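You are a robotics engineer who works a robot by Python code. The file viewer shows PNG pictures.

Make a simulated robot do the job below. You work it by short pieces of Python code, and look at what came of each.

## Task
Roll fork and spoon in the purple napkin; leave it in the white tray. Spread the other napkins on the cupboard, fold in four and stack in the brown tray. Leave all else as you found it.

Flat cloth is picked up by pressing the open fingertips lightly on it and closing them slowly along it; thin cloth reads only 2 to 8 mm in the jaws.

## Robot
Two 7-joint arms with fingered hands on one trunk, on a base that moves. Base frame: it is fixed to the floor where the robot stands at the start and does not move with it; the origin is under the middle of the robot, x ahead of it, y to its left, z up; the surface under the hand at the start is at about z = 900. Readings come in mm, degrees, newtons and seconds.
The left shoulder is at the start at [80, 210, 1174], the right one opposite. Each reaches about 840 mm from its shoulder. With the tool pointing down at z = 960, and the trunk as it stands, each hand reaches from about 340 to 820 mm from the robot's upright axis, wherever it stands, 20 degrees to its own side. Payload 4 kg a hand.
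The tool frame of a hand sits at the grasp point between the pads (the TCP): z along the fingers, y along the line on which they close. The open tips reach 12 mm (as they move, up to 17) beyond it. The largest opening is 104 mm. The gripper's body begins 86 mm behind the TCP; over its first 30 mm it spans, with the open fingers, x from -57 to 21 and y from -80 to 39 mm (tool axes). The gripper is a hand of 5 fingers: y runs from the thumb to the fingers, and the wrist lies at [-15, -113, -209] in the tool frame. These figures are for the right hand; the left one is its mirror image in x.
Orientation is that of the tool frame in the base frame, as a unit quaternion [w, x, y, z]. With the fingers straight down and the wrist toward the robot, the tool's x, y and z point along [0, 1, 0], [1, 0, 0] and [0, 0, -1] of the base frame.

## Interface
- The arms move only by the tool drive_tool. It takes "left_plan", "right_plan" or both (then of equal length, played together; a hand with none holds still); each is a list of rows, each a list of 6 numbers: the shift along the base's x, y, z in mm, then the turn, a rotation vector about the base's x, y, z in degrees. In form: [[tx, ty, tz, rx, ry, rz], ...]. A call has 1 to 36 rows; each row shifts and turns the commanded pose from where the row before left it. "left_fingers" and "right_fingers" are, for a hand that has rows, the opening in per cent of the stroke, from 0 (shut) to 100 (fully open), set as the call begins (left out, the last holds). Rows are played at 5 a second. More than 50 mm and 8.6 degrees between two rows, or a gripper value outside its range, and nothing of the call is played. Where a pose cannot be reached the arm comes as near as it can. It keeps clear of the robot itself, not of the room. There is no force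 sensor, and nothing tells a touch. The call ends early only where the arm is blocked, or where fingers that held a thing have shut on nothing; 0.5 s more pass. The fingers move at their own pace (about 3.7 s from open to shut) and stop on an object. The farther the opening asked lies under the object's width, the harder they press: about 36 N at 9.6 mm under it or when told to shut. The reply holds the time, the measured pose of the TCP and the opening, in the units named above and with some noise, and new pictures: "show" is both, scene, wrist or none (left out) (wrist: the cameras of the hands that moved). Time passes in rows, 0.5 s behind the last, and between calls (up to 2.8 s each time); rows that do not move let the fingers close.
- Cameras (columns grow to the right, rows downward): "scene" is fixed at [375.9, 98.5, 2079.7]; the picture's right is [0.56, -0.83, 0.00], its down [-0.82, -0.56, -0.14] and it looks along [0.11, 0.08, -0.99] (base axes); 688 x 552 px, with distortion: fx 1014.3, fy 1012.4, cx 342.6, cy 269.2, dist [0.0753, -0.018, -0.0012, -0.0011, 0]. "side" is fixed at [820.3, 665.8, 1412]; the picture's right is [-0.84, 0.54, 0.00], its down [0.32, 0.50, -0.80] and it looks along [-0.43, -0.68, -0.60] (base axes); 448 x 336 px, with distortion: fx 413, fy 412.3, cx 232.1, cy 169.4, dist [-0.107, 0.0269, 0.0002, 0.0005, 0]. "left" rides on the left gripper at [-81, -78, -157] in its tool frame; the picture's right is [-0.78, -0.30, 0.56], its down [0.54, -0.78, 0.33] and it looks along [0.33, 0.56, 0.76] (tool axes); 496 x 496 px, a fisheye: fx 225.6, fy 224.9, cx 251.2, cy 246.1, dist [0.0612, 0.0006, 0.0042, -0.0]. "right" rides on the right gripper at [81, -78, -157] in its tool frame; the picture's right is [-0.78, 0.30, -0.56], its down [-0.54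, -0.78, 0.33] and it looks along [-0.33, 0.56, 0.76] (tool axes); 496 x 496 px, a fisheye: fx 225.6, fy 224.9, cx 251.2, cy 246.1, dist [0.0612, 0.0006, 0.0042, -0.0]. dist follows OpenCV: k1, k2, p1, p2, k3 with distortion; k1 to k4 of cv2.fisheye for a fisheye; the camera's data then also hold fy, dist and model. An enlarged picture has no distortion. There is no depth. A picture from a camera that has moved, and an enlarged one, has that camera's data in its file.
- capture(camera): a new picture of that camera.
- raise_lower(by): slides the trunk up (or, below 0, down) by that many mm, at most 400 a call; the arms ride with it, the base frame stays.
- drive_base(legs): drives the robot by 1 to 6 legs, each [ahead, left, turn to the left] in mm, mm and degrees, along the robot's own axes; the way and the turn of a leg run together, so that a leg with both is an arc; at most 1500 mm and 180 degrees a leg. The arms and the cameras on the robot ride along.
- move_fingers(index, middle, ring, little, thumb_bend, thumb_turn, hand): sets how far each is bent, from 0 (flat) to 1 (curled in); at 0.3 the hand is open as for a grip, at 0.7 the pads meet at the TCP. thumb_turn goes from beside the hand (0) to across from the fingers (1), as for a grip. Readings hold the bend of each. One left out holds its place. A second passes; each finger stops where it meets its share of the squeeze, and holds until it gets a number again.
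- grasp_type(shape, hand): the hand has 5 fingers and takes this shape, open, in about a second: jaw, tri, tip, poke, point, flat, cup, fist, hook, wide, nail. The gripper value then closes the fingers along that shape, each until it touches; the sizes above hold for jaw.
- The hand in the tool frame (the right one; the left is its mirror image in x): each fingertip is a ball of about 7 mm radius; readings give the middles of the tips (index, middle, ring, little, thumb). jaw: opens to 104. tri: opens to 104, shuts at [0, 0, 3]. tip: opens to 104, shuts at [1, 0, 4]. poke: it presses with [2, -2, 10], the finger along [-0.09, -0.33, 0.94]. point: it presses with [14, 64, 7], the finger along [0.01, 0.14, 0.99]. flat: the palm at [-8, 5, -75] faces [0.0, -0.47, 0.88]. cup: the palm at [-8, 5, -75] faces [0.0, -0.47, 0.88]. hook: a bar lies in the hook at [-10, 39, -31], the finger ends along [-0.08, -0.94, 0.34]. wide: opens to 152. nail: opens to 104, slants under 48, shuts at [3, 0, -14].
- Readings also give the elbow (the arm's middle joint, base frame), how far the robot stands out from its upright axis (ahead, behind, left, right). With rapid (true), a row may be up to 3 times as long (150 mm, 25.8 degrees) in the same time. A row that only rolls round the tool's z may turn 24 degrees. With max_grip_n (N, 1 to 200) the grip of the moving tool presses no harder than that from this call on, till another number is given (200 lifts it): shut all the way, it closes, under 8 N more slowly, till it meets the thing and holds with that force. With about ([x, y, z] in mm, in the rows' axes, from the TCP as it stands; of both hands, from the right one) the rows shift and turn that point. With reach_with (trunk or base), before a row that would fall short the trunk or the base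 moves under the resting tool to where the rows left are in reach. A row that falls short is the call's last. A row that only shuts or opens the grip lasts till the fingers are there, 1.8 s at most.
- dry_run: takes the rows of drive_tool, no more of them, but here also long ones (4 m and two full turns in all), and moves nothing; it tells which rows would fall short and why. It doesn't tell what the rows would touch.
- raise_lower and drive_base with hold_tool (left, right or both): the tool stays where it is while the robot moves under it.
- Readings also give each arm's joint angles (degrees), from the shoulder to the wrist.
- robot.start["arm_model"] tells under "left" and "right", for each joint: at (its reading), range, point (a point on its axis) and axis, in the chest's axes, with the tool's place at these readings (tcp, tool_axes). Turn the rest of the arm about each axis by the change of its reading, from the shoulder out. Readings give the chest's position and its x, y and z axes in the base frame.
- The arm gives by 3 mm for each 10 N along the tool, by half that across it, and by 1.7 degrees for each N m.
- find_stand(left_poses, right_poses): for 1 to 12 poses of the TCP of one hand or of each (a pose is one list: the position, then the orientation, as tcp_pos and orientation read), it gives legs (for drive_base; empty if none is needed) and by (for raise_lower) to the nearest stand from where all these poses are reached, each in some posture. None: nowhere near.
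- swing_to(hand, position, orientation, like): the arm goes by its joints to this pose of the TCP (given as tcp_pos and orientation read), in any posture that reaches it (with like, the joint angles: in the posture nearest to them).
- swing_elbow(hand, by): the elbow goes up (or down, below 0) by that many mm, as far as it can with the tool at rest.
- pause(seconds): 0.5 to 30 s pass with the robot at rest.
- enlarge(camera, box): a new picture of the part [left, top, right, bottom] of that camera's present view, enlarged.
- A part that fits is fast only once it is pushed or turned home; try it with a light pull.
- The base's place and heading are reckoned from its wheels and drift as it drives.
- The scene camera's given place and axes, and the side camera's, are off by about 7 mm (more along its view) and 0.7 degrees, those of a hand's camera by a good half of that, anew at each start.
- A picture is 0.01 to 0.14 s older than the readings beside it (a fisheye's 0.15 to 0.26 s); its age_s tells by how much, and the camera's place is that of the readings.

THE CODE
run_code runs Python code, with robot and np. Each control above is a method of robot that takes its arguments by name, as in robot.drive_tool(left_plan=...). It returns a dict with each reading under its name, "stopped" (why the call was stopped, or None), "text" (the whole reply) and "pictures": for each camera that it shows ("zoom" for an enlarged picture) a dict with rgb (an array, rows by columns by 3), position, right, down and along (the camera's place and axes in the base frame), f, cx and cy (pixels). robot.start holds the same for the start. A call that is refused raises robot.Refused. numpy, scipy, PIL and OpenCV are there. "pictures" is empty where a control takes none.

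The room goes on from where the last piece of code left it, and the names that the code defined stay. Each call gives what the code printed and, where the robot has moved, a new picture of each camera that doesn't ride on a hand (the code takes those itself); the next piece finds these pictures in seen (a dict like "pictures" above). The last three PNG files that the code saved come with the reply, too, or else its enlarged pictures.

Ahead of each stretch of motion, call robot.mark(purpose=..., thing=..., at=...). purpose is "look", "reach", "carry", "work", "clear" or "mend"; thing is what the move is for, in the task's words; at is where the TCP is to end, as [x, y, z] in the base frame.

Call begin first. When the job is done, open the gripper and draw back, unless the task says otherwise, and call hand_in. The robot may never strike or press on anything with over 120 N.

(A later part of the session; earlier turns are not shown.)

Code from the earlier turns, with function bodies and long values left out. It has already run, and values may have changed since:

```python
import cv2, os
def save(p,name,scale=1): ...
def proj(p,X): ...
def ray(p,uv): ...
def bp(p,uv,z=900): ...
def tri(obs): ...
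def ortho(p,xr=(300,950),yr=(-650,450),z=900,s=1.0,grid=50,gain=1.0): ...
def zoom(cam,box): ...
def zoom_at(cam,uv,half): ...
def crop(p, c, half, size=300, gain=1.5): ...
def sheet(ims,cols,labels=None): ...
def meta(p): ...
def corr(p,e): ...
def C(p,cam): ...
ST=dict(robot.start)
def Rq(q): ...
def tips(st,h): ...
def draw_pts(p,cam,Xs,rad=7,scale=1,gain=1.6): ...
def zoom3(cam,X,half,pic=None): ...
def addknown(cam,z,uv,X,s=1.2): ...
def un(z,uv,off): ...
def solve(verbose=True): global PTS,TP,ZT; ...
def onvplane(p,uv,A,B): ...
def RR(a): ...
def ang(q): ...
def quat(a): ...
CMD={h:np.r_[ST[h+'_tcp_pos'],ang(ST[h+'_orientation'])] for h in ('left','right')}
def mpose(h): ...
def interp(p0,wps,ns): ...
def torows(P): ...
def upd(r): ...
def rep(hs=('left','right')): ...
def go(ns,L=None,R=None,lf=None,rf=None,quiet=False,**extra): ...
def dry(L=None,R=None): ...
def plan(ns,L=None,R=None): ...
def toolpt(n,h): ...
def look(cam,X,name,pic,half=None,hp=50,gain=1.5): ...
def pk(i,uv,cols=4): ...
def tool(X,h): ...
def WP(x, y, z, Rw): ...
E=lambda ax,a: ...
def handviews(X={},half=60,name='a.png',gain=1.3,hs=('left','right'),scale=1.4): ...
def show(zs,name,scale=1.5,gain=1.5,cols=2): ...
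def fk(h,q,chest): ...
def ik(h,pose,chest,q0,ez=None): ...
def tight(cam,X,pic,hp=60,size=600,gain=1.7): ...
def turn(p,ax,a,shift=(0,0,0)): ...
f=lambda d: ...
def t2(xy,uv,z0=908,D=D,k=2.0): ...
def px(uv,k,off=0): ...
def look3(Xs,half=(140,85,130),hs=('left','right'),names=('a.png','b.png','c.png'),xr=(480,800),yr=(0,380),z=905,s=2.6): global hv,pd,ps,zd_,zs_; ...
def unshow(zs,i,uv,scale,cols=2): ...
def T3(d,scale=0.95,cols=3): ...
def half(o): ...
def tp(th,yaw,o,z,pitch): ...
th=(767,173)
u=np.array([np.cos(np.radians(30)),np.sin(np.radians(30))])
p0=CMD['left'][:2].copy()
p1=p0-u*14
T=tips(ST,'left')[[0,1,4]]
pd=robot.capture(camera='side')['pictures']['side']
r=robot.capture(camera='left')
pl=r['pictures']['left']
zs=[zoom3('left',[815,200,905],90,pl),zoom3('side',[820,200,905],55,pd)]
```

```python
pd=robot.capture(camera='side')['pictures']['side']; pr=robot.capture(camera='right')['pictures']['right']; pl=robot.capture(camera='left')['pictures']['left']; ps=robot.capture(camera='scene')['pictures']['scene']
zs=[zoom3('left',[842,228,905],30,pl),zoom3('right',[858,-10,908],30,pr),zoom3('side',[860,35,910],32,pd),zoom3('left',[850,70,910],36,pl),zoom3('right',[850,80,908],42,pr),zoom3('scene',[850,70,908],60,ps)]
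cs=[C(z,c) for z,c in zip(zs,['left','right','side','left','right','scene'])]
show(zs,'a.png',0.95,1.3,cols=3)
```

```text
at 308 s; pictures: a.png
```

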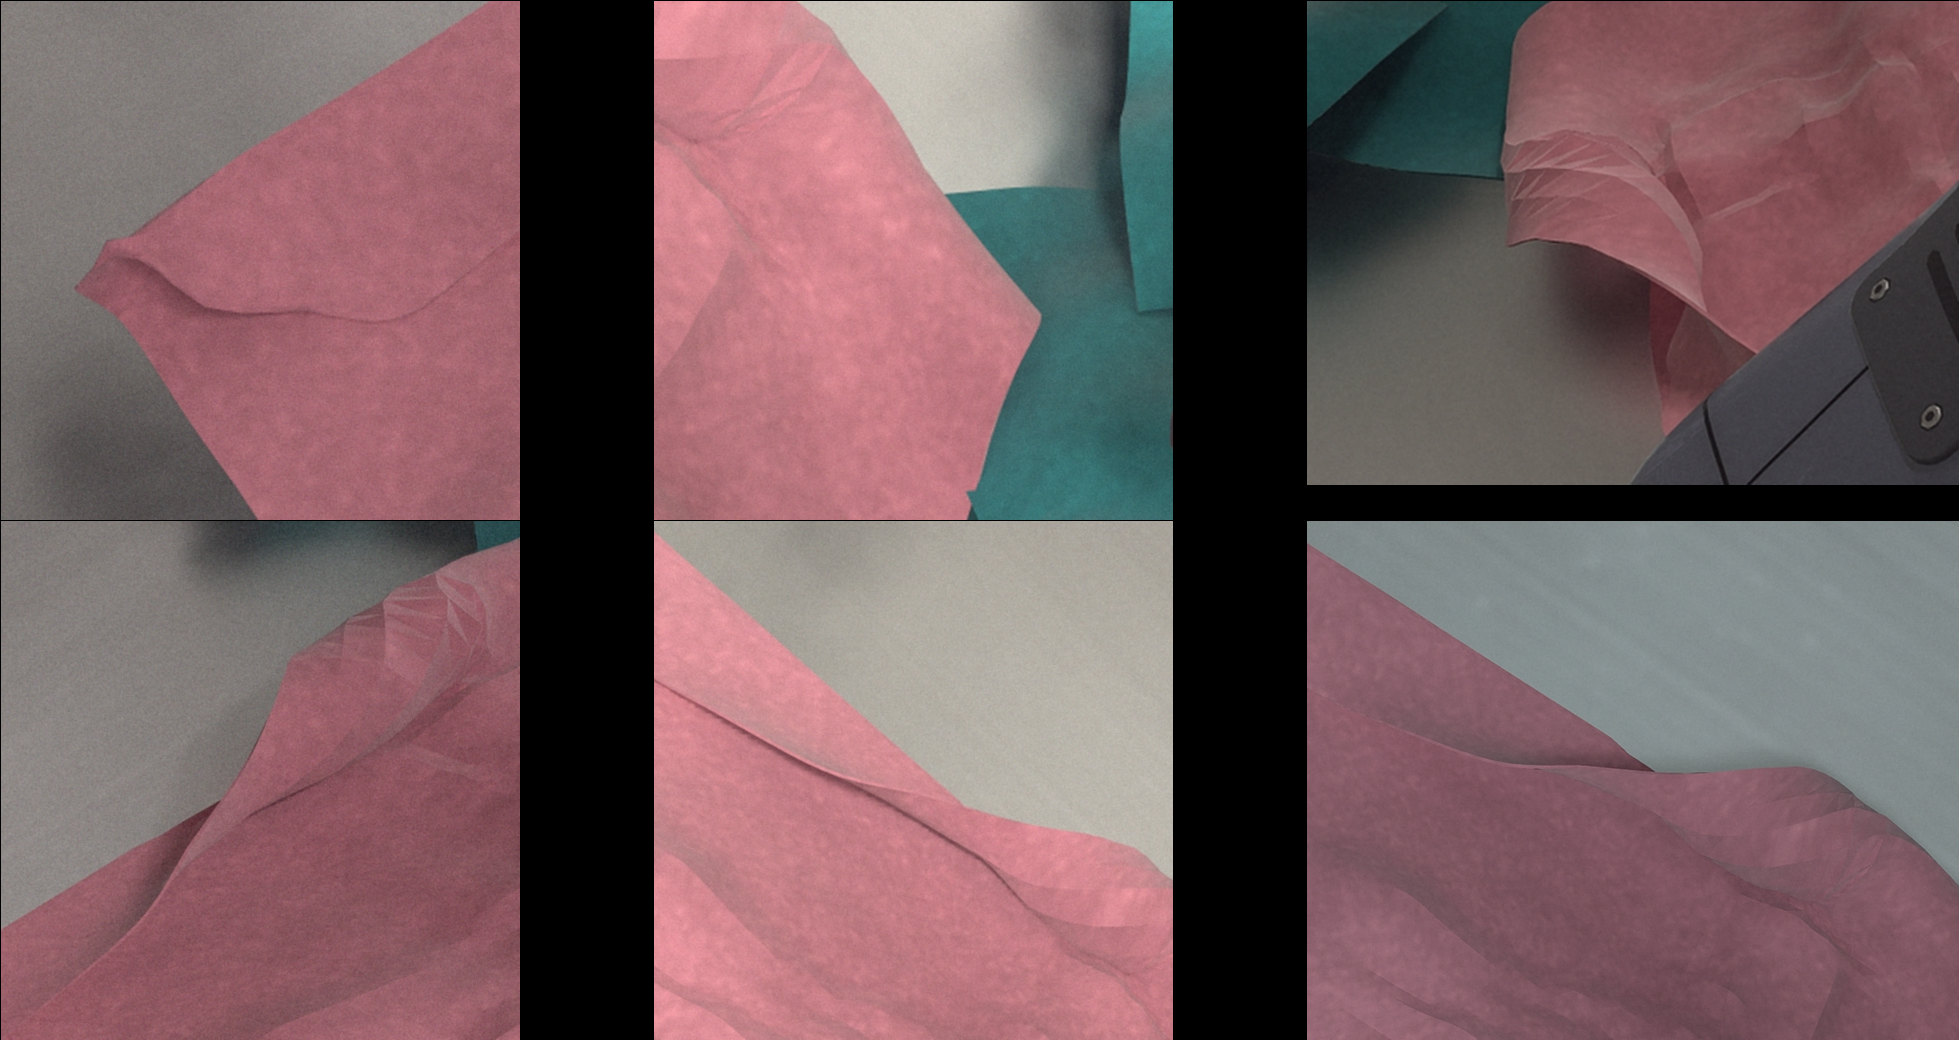

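```python
print('edge pt',T3({2:(1507,245),3:(291,658),4:(1135,849),5:(1805,768)}))
print('twist',T3({2:(1705,312),3:(180,870),4:(850,778),5:(1545,767)}))
zs=[zoom3('left',[855,-15,908],20,pl),zoom3('right',[848,-25,908],22,pr),zoom3('side',[852,-20,908],18,pd),zoom3('scene',[850,-15,908],40,ps)]
cs=[C(z,c) for z,c in zip(zs,['left','right','side','scene'])]
show(zs,'a.png',1.2,1.3,cols=2)
```

```text
edge pt (array([869.9,  42.2, 920.3]), [2.8, 1.0, 1.8, 0.9])
twist (array([837.5,  89.1, 923.9]), [9.3, 1.4, 6.6, 1.5])
at 308 s; pictures: a.png
```

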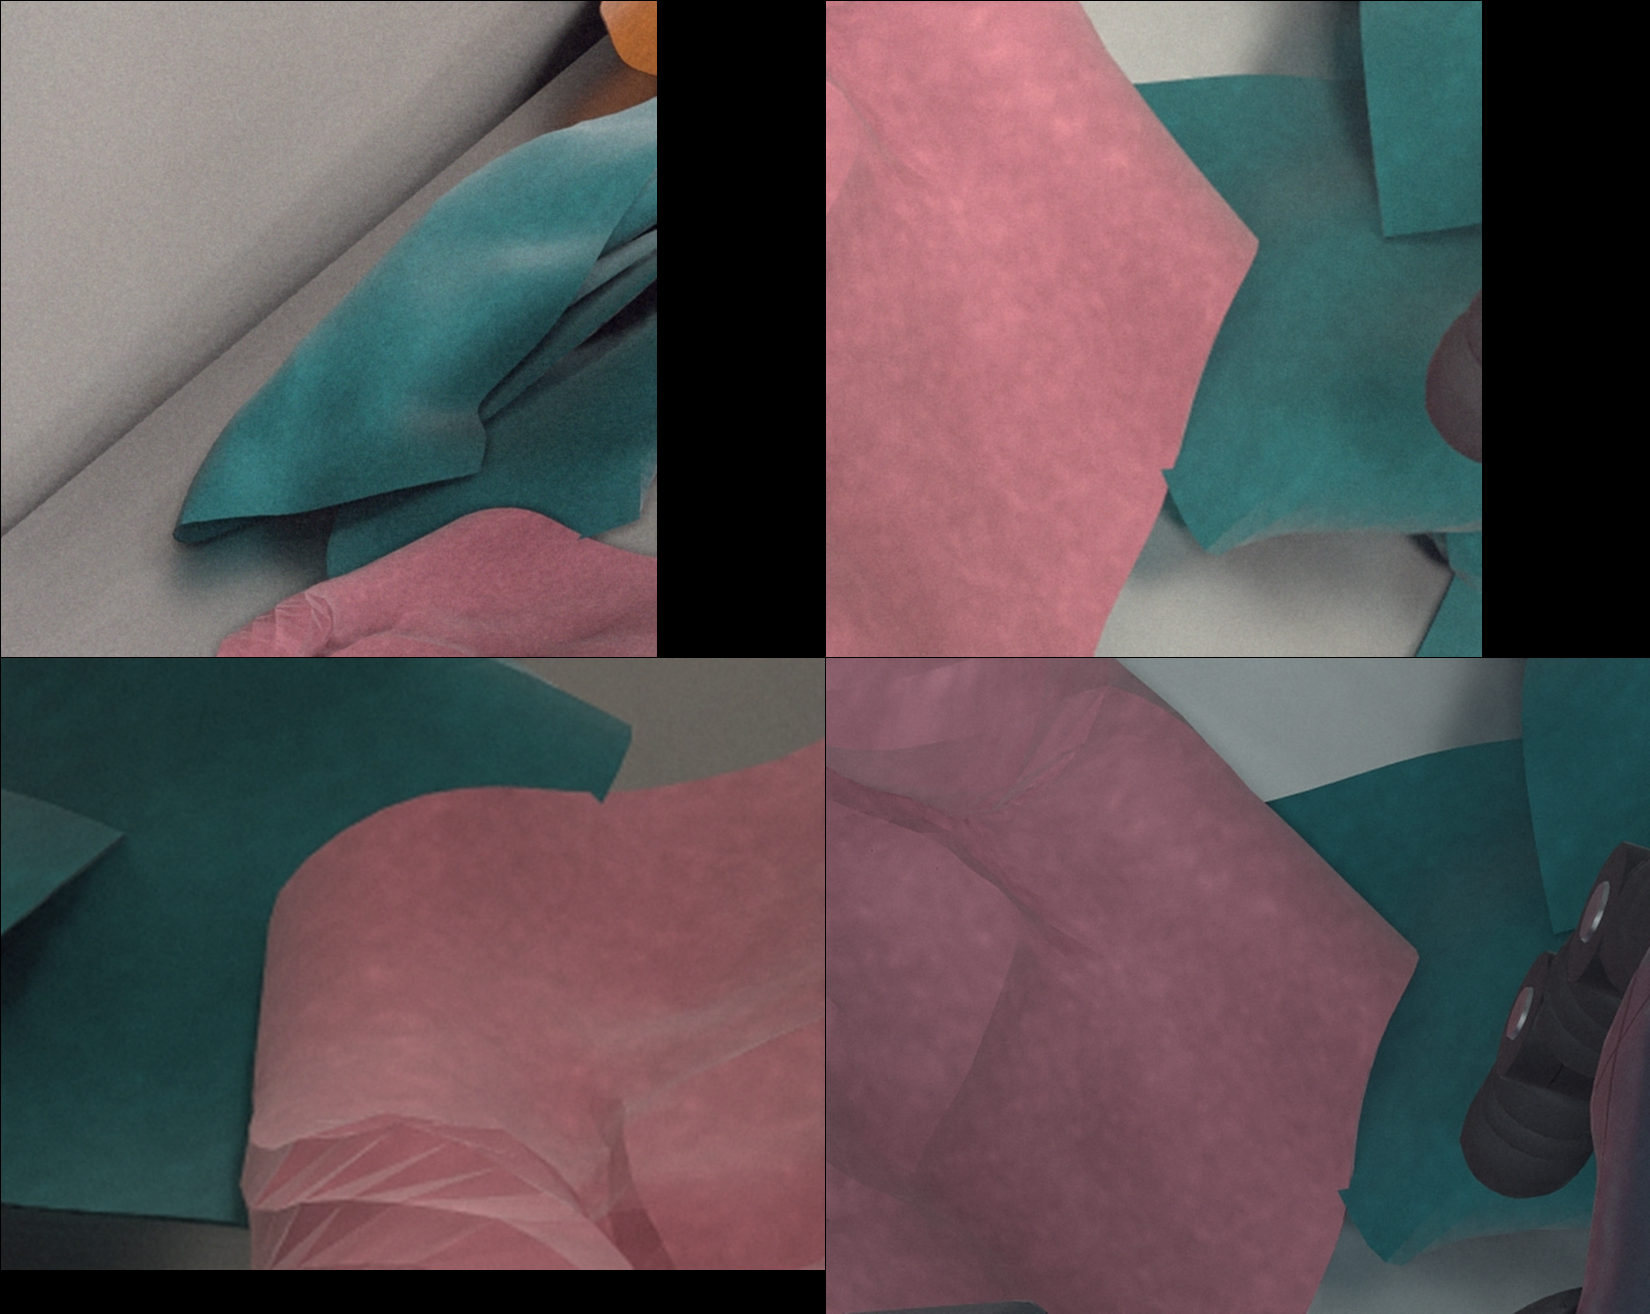

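```python
robot.mark(purpose='mend',thing='pink napkin far right corner',at=[852,-10,918])
Rw=[[848,-14,945,5,0,0],[852,-9,918,5,-0.5,0]]
r=dry(R=Rw)
go([4,3],R=Rw,rf=40,quiet=True)
go([8],R=[[851,-9,917.5,5,0,0]],rf=0,max_grip_n=10)
go([4],R=[[838,15,945,5,0,0]])
pd=robot.capture(camera='side')['pictures']['side']; pr=robot.capture(camera='right')['pictures']['right']; pl=robot.capture(camera='left')['pictures']['left']; ps=robot.capture(camera='scene')['pictures']['scene']
zs=[zoom3('left',[840,0,920],32,pl),zoom3('right',[835,5,920],65,pr),zoom3('side',[840,0,920],32,pd)]
show(zs,'a.png',1.3,1.3,cols=3)
```

```text
every row is in reach
right fingertips at the last pose, as now bent (base frame): [[882.0, 2.0, 913.0], [885.0, -15.0, 913.0], [848.0, -35.0, 973.0], [848.0, -47.0, 979.0], [822.0, -12.0, 914.0]]
right pose [853.   -8.6 916.1   4.8  -0.2  -0.1] err [ 2.   0.4 -1.4 -0.2 -0.2 -0.1] w 0.0 bend [0.69, 0.7, 1.0, 1.0, 0.7, 1.0] 
   J [2.1, 68.6, -72.7, 44.8, 38.1, -56.9, 43.5] elbow [518.0, -241.0, 1137.0]
t 313.4 stopped None chest [167.2, 0.5, 1251.9]
right pose [839.   15.9 943.5   4.8  -0.2  -0.1] err [ 1.   0.9 -1.5 -0.2 -0.2 -0.1] w 0.0 bend [0.69, 0.7, 1.0, 1.0, 0.7, 1.0] 
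   J [0.9, 71.0, -73.7, 48.8, 38.5, -61.7, 47.4] elbow [524.0, -235.0, 1150.0]
t 314.6 stopped None chest [167.2, 0.6, 1253.5]
at 315 s; pictures: scene, side, a.png
```

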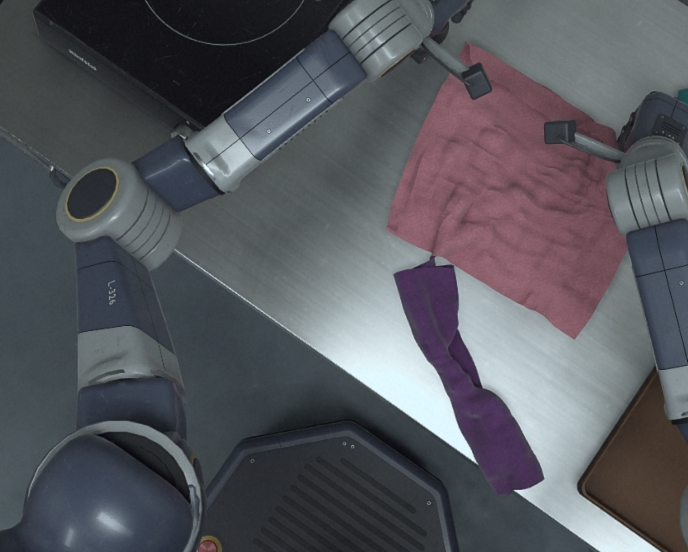

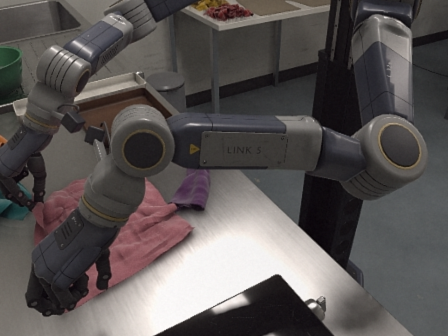

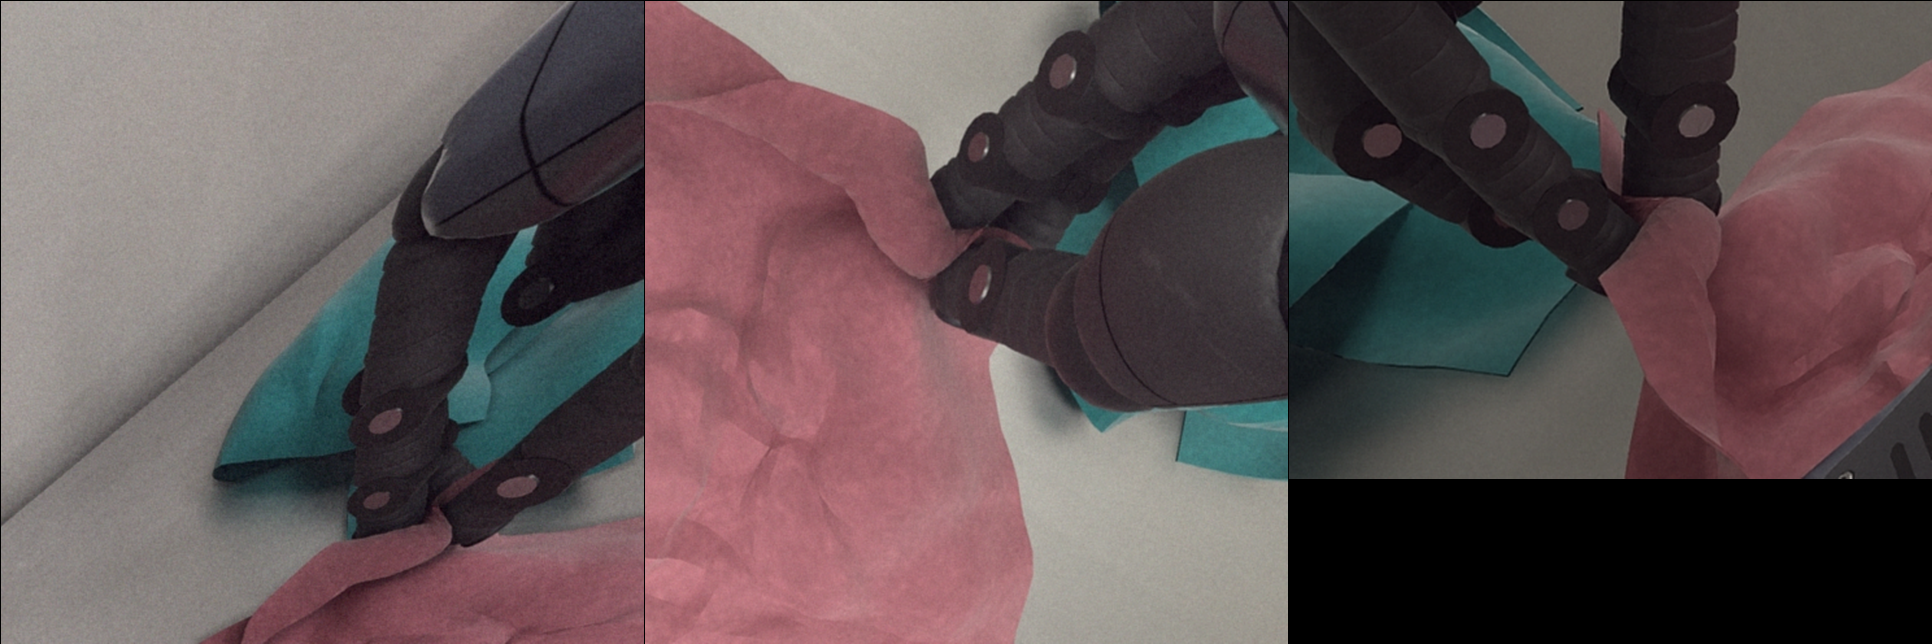

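```python
robot.mark(purpose='work',thing='pink napkin far edge',at=[805,10,1075])
go([5,2],R=[[805,10,1075,8,0,0],[805,10,1075,8,0,0]])
look3([780,130,940],half=(195,135,110),xr=(540,940),yr=(-110,310))
```

```text
right pose [ 806.2   10.4 1073.5    7.7    0.2   -0.2] err [ 1.2  0.4 -1.5 -0.3  0.2 -0.2] w 0.0 bend [0.69, 0.7, 1.0, 1.0, 0.7, 1.0] 
   J [6.2, 81.3, -68.2, 63.4, 46.0, -78.5, 44.4] elbow [534.0, -262.0, 1201.0]
t 316.4 stopped None chest [167.3, 0.4, 1253.6]
at 317 s; pictures: scene, side, a.png, b.png, c.png
```

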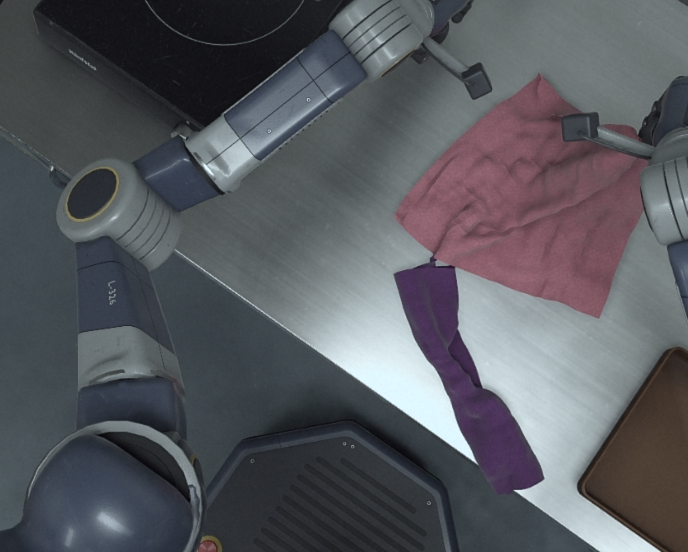

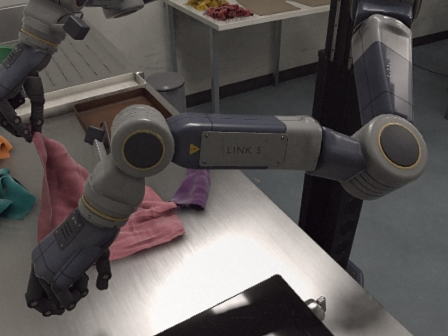

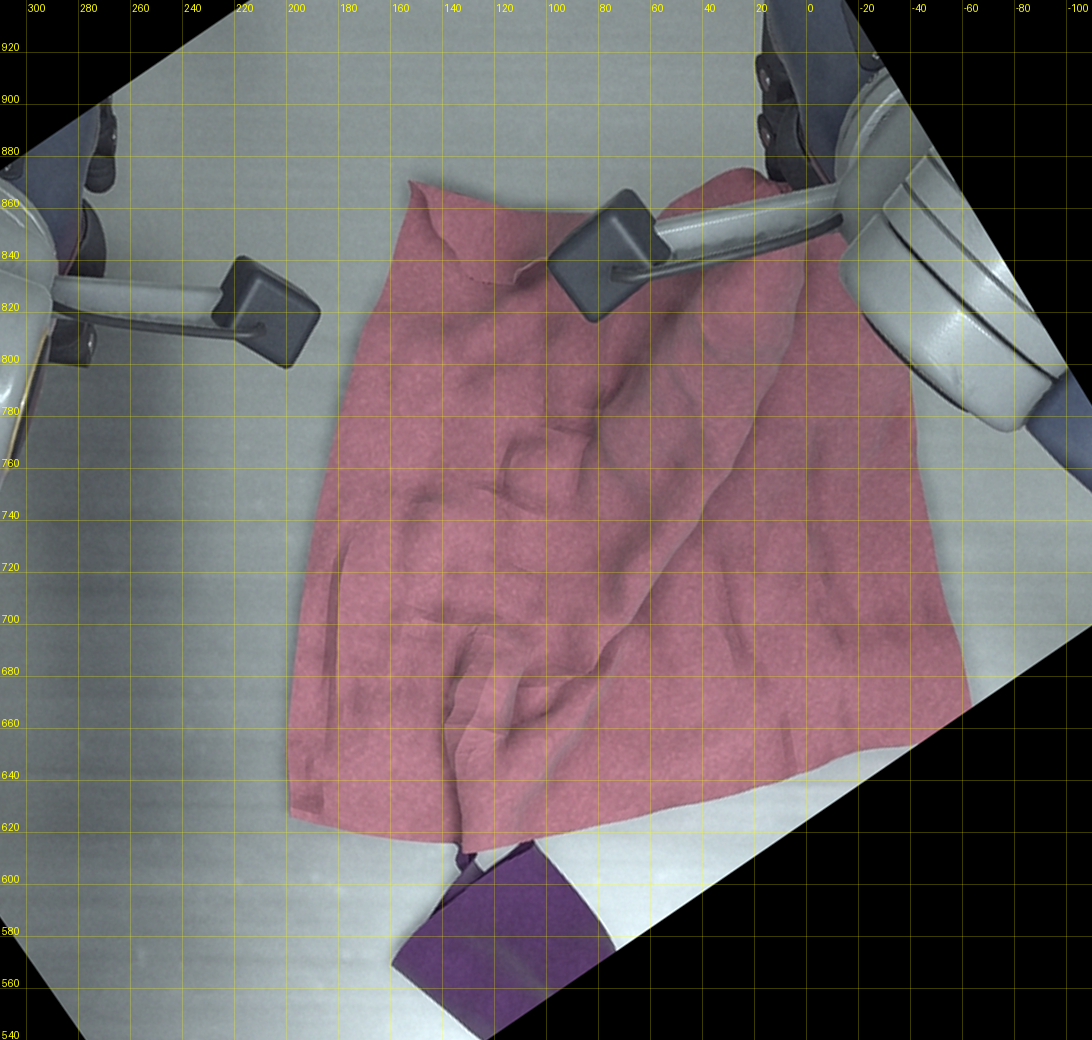

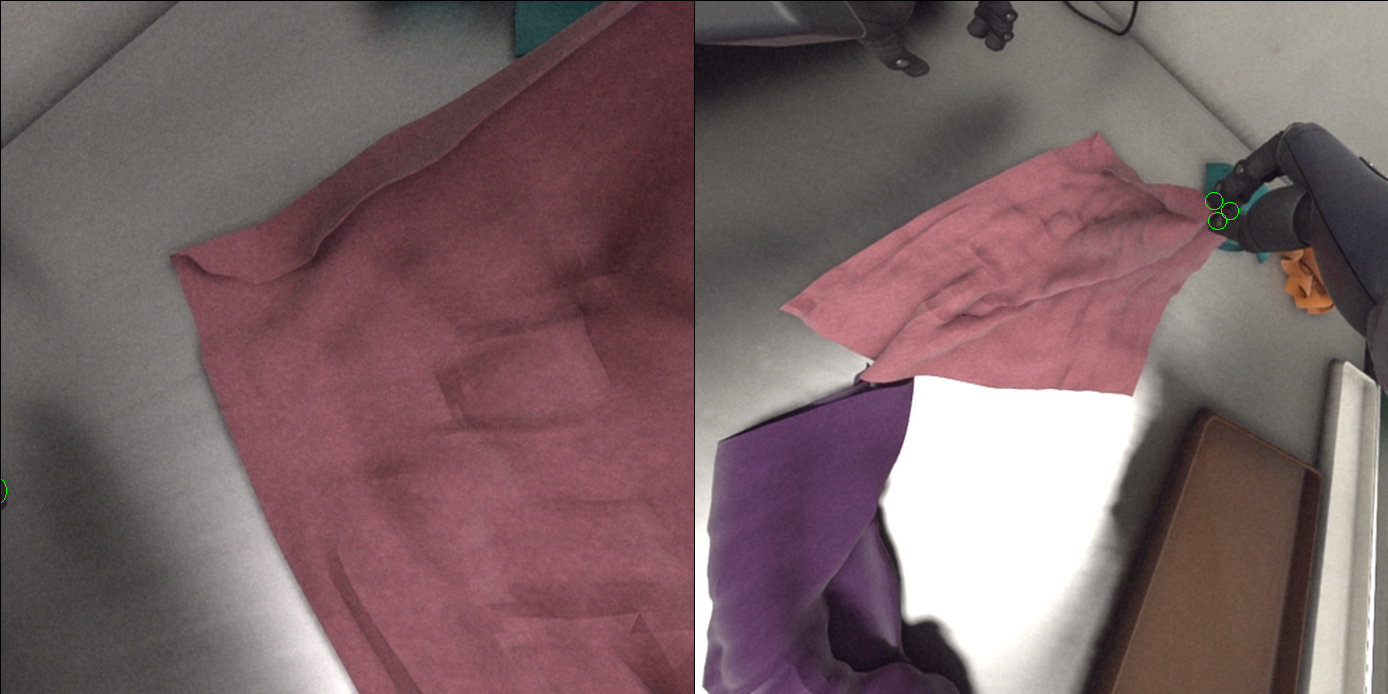

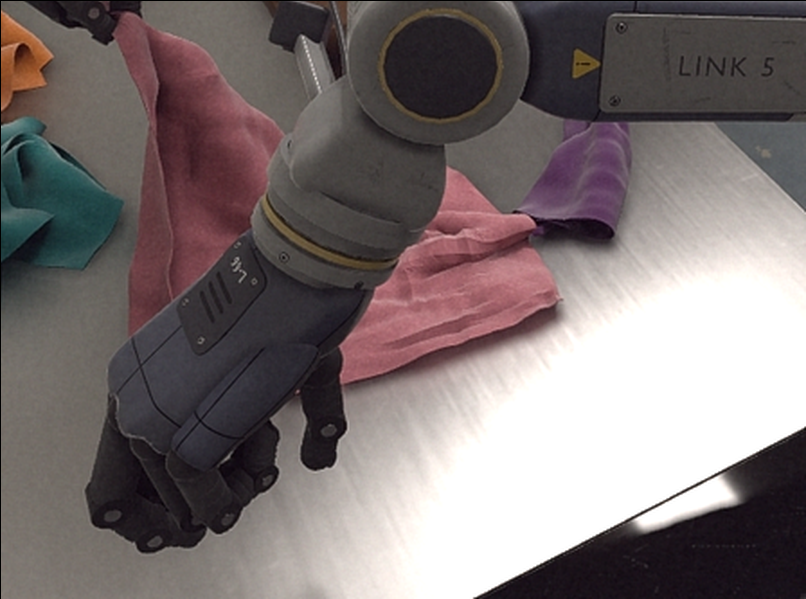

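```python
pd=robot.capture(camera='side')['pictures']['side']; pr=robot.capture(camera='right')['pictures']['right']; pl=robot.capture(camera='left')['pictures']['left']; ps=robot.capture(camera='scene')['pictures']['scene']
X=[845,125,906]
zs=[zoom3('left',X,34,pl),zoom3('right',X,26,pr),zoom3('scene',X,42,ps),zoom3('left',[838,125,906],20,pl)]
cs=[C(z,c) for z,c in zip(zs,['left','right','scene','left'])]
def enh(z):
    a=z['rgb'].astype(float); g=cv2.GaussianBlur(a,(0,0),1.2); m=cv2.GaussianBlur(a,(0,0),25); z=dict(z); z['rgb']=np.clip(m*1.1+(g-m)*4,0,255).astype(np.uint8); return z
show([enh(z) for z in zs],'a.png',1.3,1.0,cols=2)
```

```text
at 317 s; pictures: a.png
```

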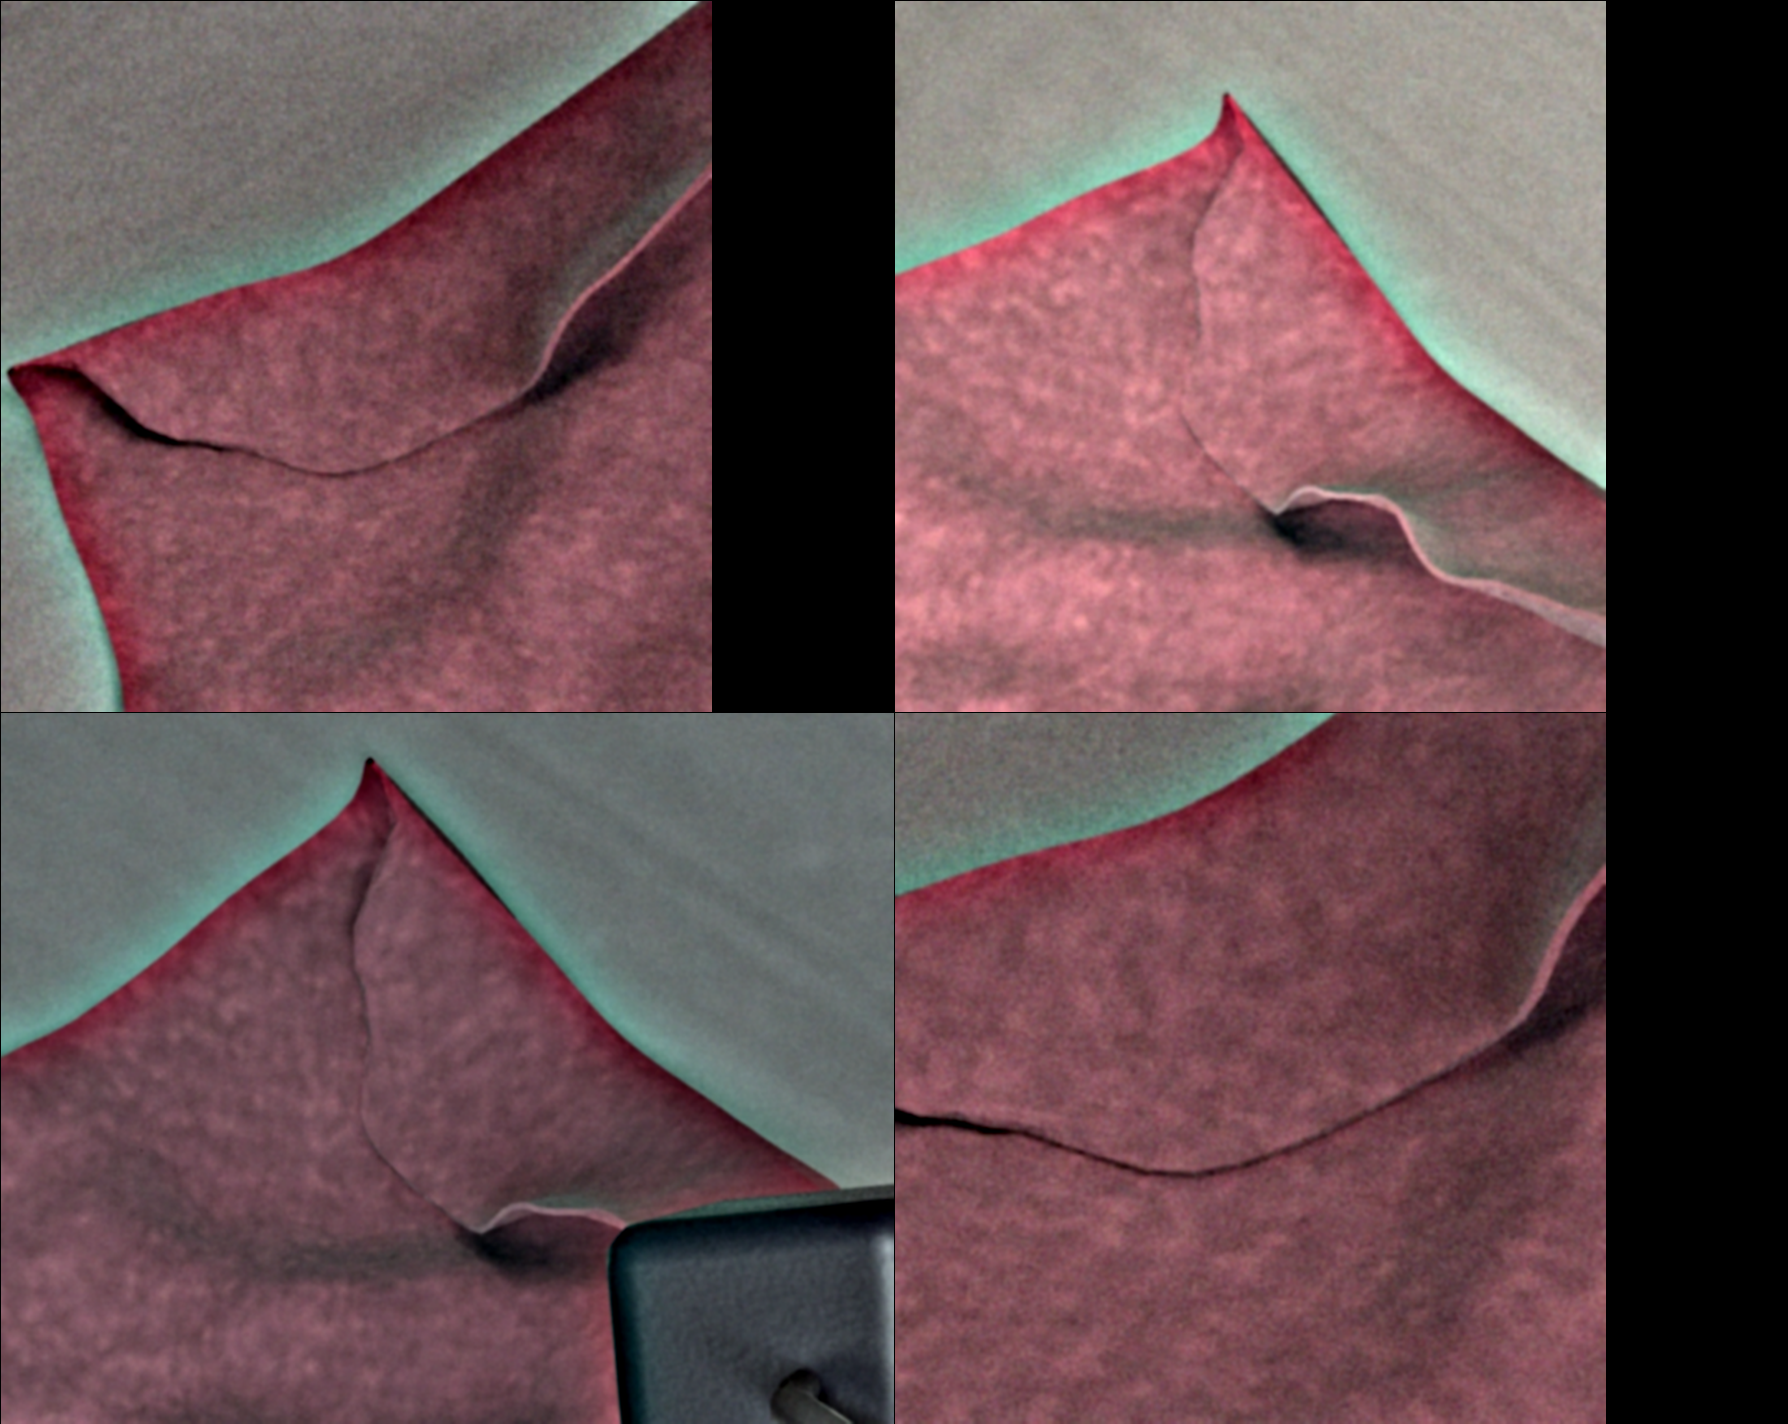

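```python
print('tuck',T3({0:(527,397),1:(1275,515),2:(480,1232)},1.3,2))
print('tip',T3({0:(8,372),1:(1227,94),2:(370,759)},1.3,2))
def curve3(i,ptsi,j,ptsj,scale,cols,n=60):
    # intersect rays through points of picture i with the polyline seen in picture j
    P=np.array([unshow(zs,j,q,scale,cols) for q in ptsj]); t=np.linspace(0,len(P)-1,n*len(P)); Q=np.c_[np.interp(t,range(len(P)),P[:,0]),np.interp(t,range(len(P)),P[:,1])]
    out=[]
    for q in ptsi:
        u_=unshow(zs,i,q,scale,cols); R_=[tri([(cs[i],u_),(cs[j],v)]) for v in Q]; k=int(np.argmin([r[1][0] for r in R_])); out.append((R_[k][0].tolist(),R_[k][1][0]))
    return out
print(curve3(1,[(1312,488),(1390,500),(1440,578),(1520,597),(1600,635)],0,[(527,397),(545,360),(578,297),(640,240),(710,178),(800,100),(900,20)],1.3,2,20))
```

```text
tuck (array([828.3, 112.4, 911. ]), [0.2, 0.5, 0.3])
tip (array([867.1, 152.2, 914.1]), [0.5, 0.5, 0.2])
[([828.1, 110.2, 925.2], 0.0), ([825.5, 101.7, 944.1], 0.0), ([846.4, 93.5, 876.2], 0.0), ([854.2, 83.6, 868.1], 0.0), ([864.7, 70.6, 847.4], 0.0)]
at 317 s; pictures: none, as the robot has not moved
```

```python
robot.mark(purpose='work',thing='pink napkin far edge',at=[785,45,1155])
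go([4,2],R=[[785,45,1155,10,0,0],[785,45,1155,10,0,0]])
pd=robot.capture(camera='side')['pictures']['side']; pr=robot.capture(camera='right')['pictures']['right']; pl=robot.capture(camera='left')['pictures']['left']; ps=robot.capture(camera='scene')['pictures']['scene']
X=[815,105,935]
zs=[zoom3('left',X,60,pl),zoom3('right',X,45,pr),zoom3('scene',[790,105,930],90,ps),zoom3('side',X,60,pd)]
cs=[C(z,c) for z,c in zip(zs,['left','right','scene','side'])]
show(zs,'a.png',1.3,1.3,cols=2)
```

```text
right pose [ 786.4   45.6 1153.7    9.8   -0.1   -0.1] err [ 1.4  0.6 -1.3 -0.2 -0.1 -0.1] w 0.0 bend [0.69, 0.7, 1.0, 1.0, 0.7, 1.0] 
   J [0.7, 90.3, -64.5, 61.2, 50.4, -86.0, 43.6] elbow [542.0, -233.0, 1247.0]
t 317.8 stopped None chest [167.2, 0.5, 1253.7]
at 319 s; pictures: scene, side, a.png
```

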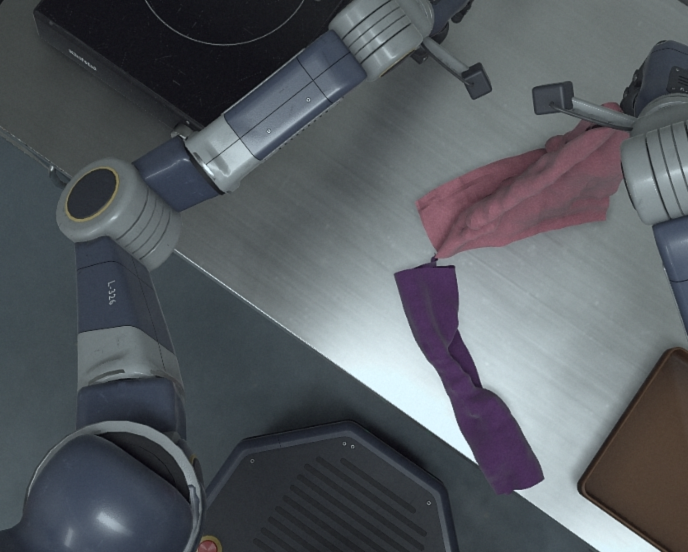

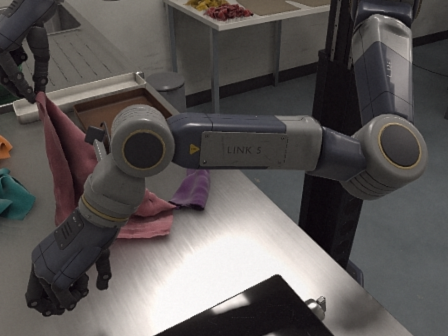

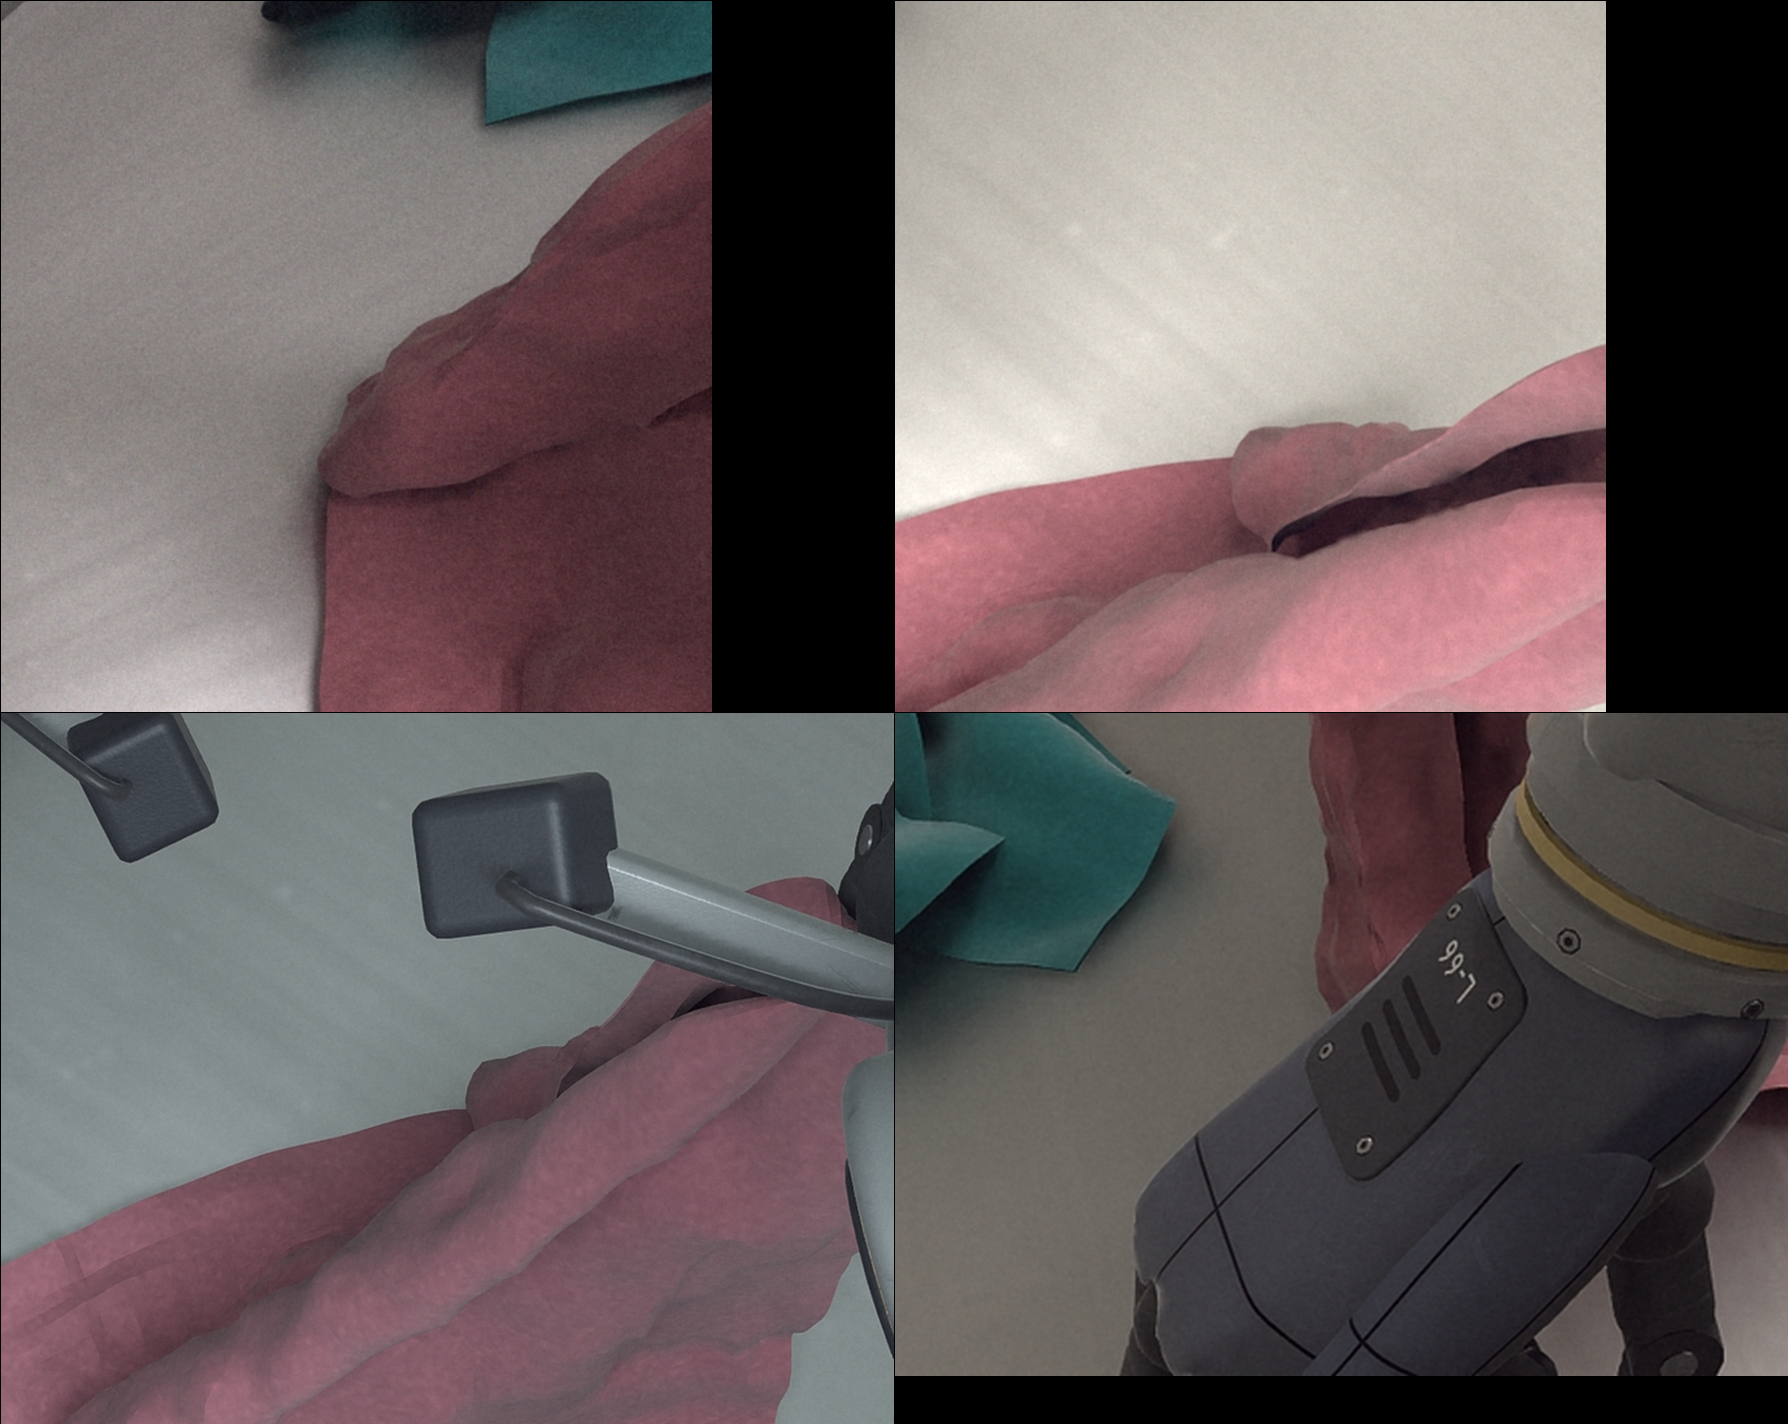

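```python
pd=robot.capture(camera='side')['pictures']['side']; pr=robot.capture(camera='right')['pictures']['right']; pl=robot.capture(camera='left')['pictures']['left']; ps=robot.capture(camera='scene')['pictures']['scene']
zs=[zoom3('left',[780,70,990],135,pl),zoom3('right',[760,70,980],110,pr),zoom3('left',[810,75,925],30,pl),zoom3('right',[810,75,930],22,pr)]
cs=[C(z,c) for z,c in zip(zs,['left','right','left','right'])]
show([zs[0],zs[1],enh(zs[2]),enh(zs[3])],'a.png',1.6,1.3,cols=2)
```

```text
at 320 s; pictures: a.png
```

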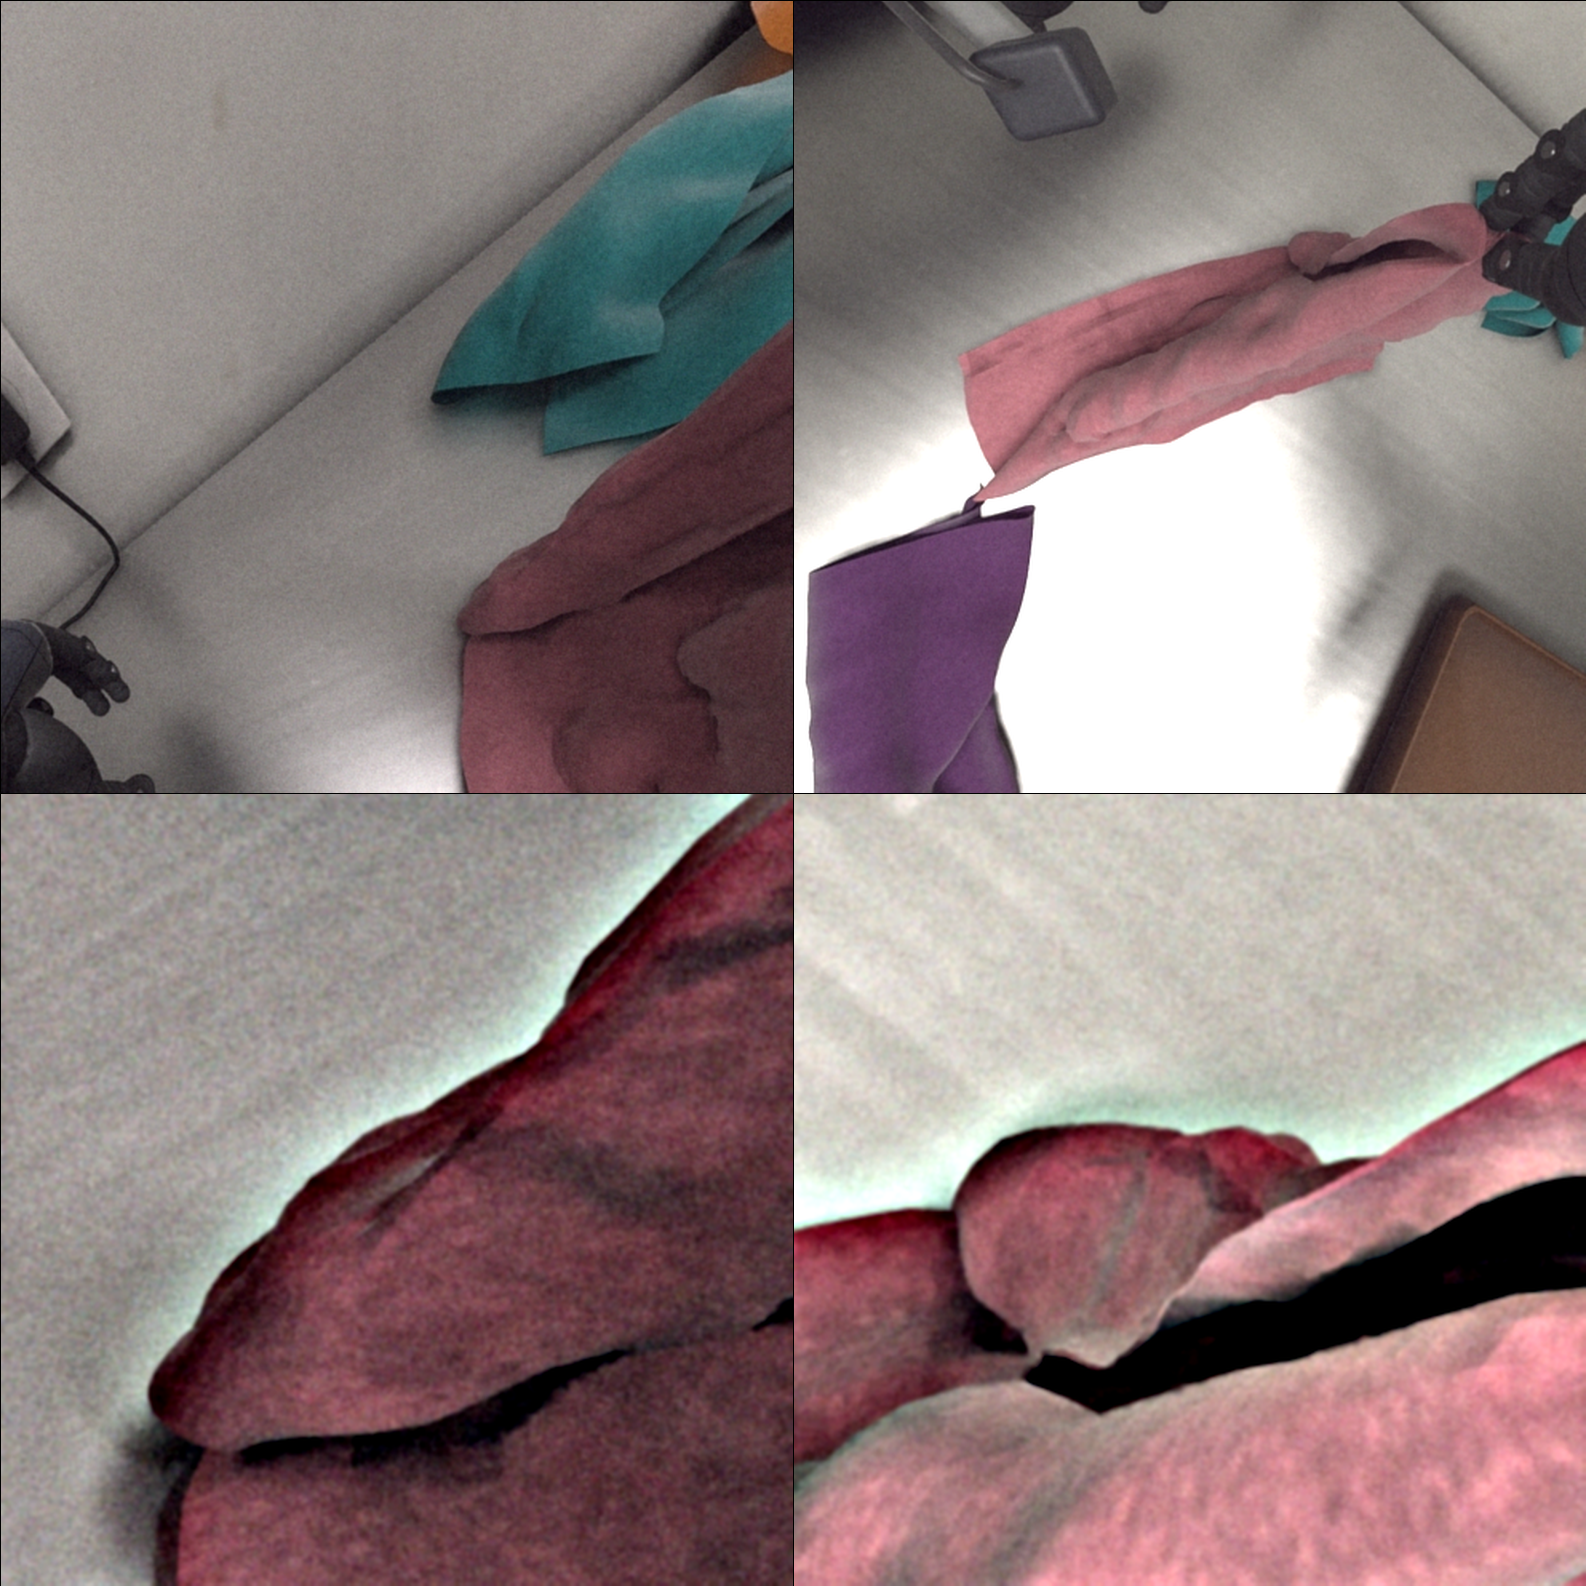

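```python
ps=robot.capture(camera='scene')['pictures']['scene']
z1=zoom3('scene',[640,40,905],235,ps)
ortho(C(z1,'scene'),(420,860),(-140,240),908,2.6,20,1.4).save('a.png')
z1=zoom3('scene',[540,30,905],140,ps)
ortho(C(z1,'scene'),(430,650),(-130,190),912,4,20,1.8).save('b.png')
```

```text
at 320 s; pictures: a.png, b.png
```

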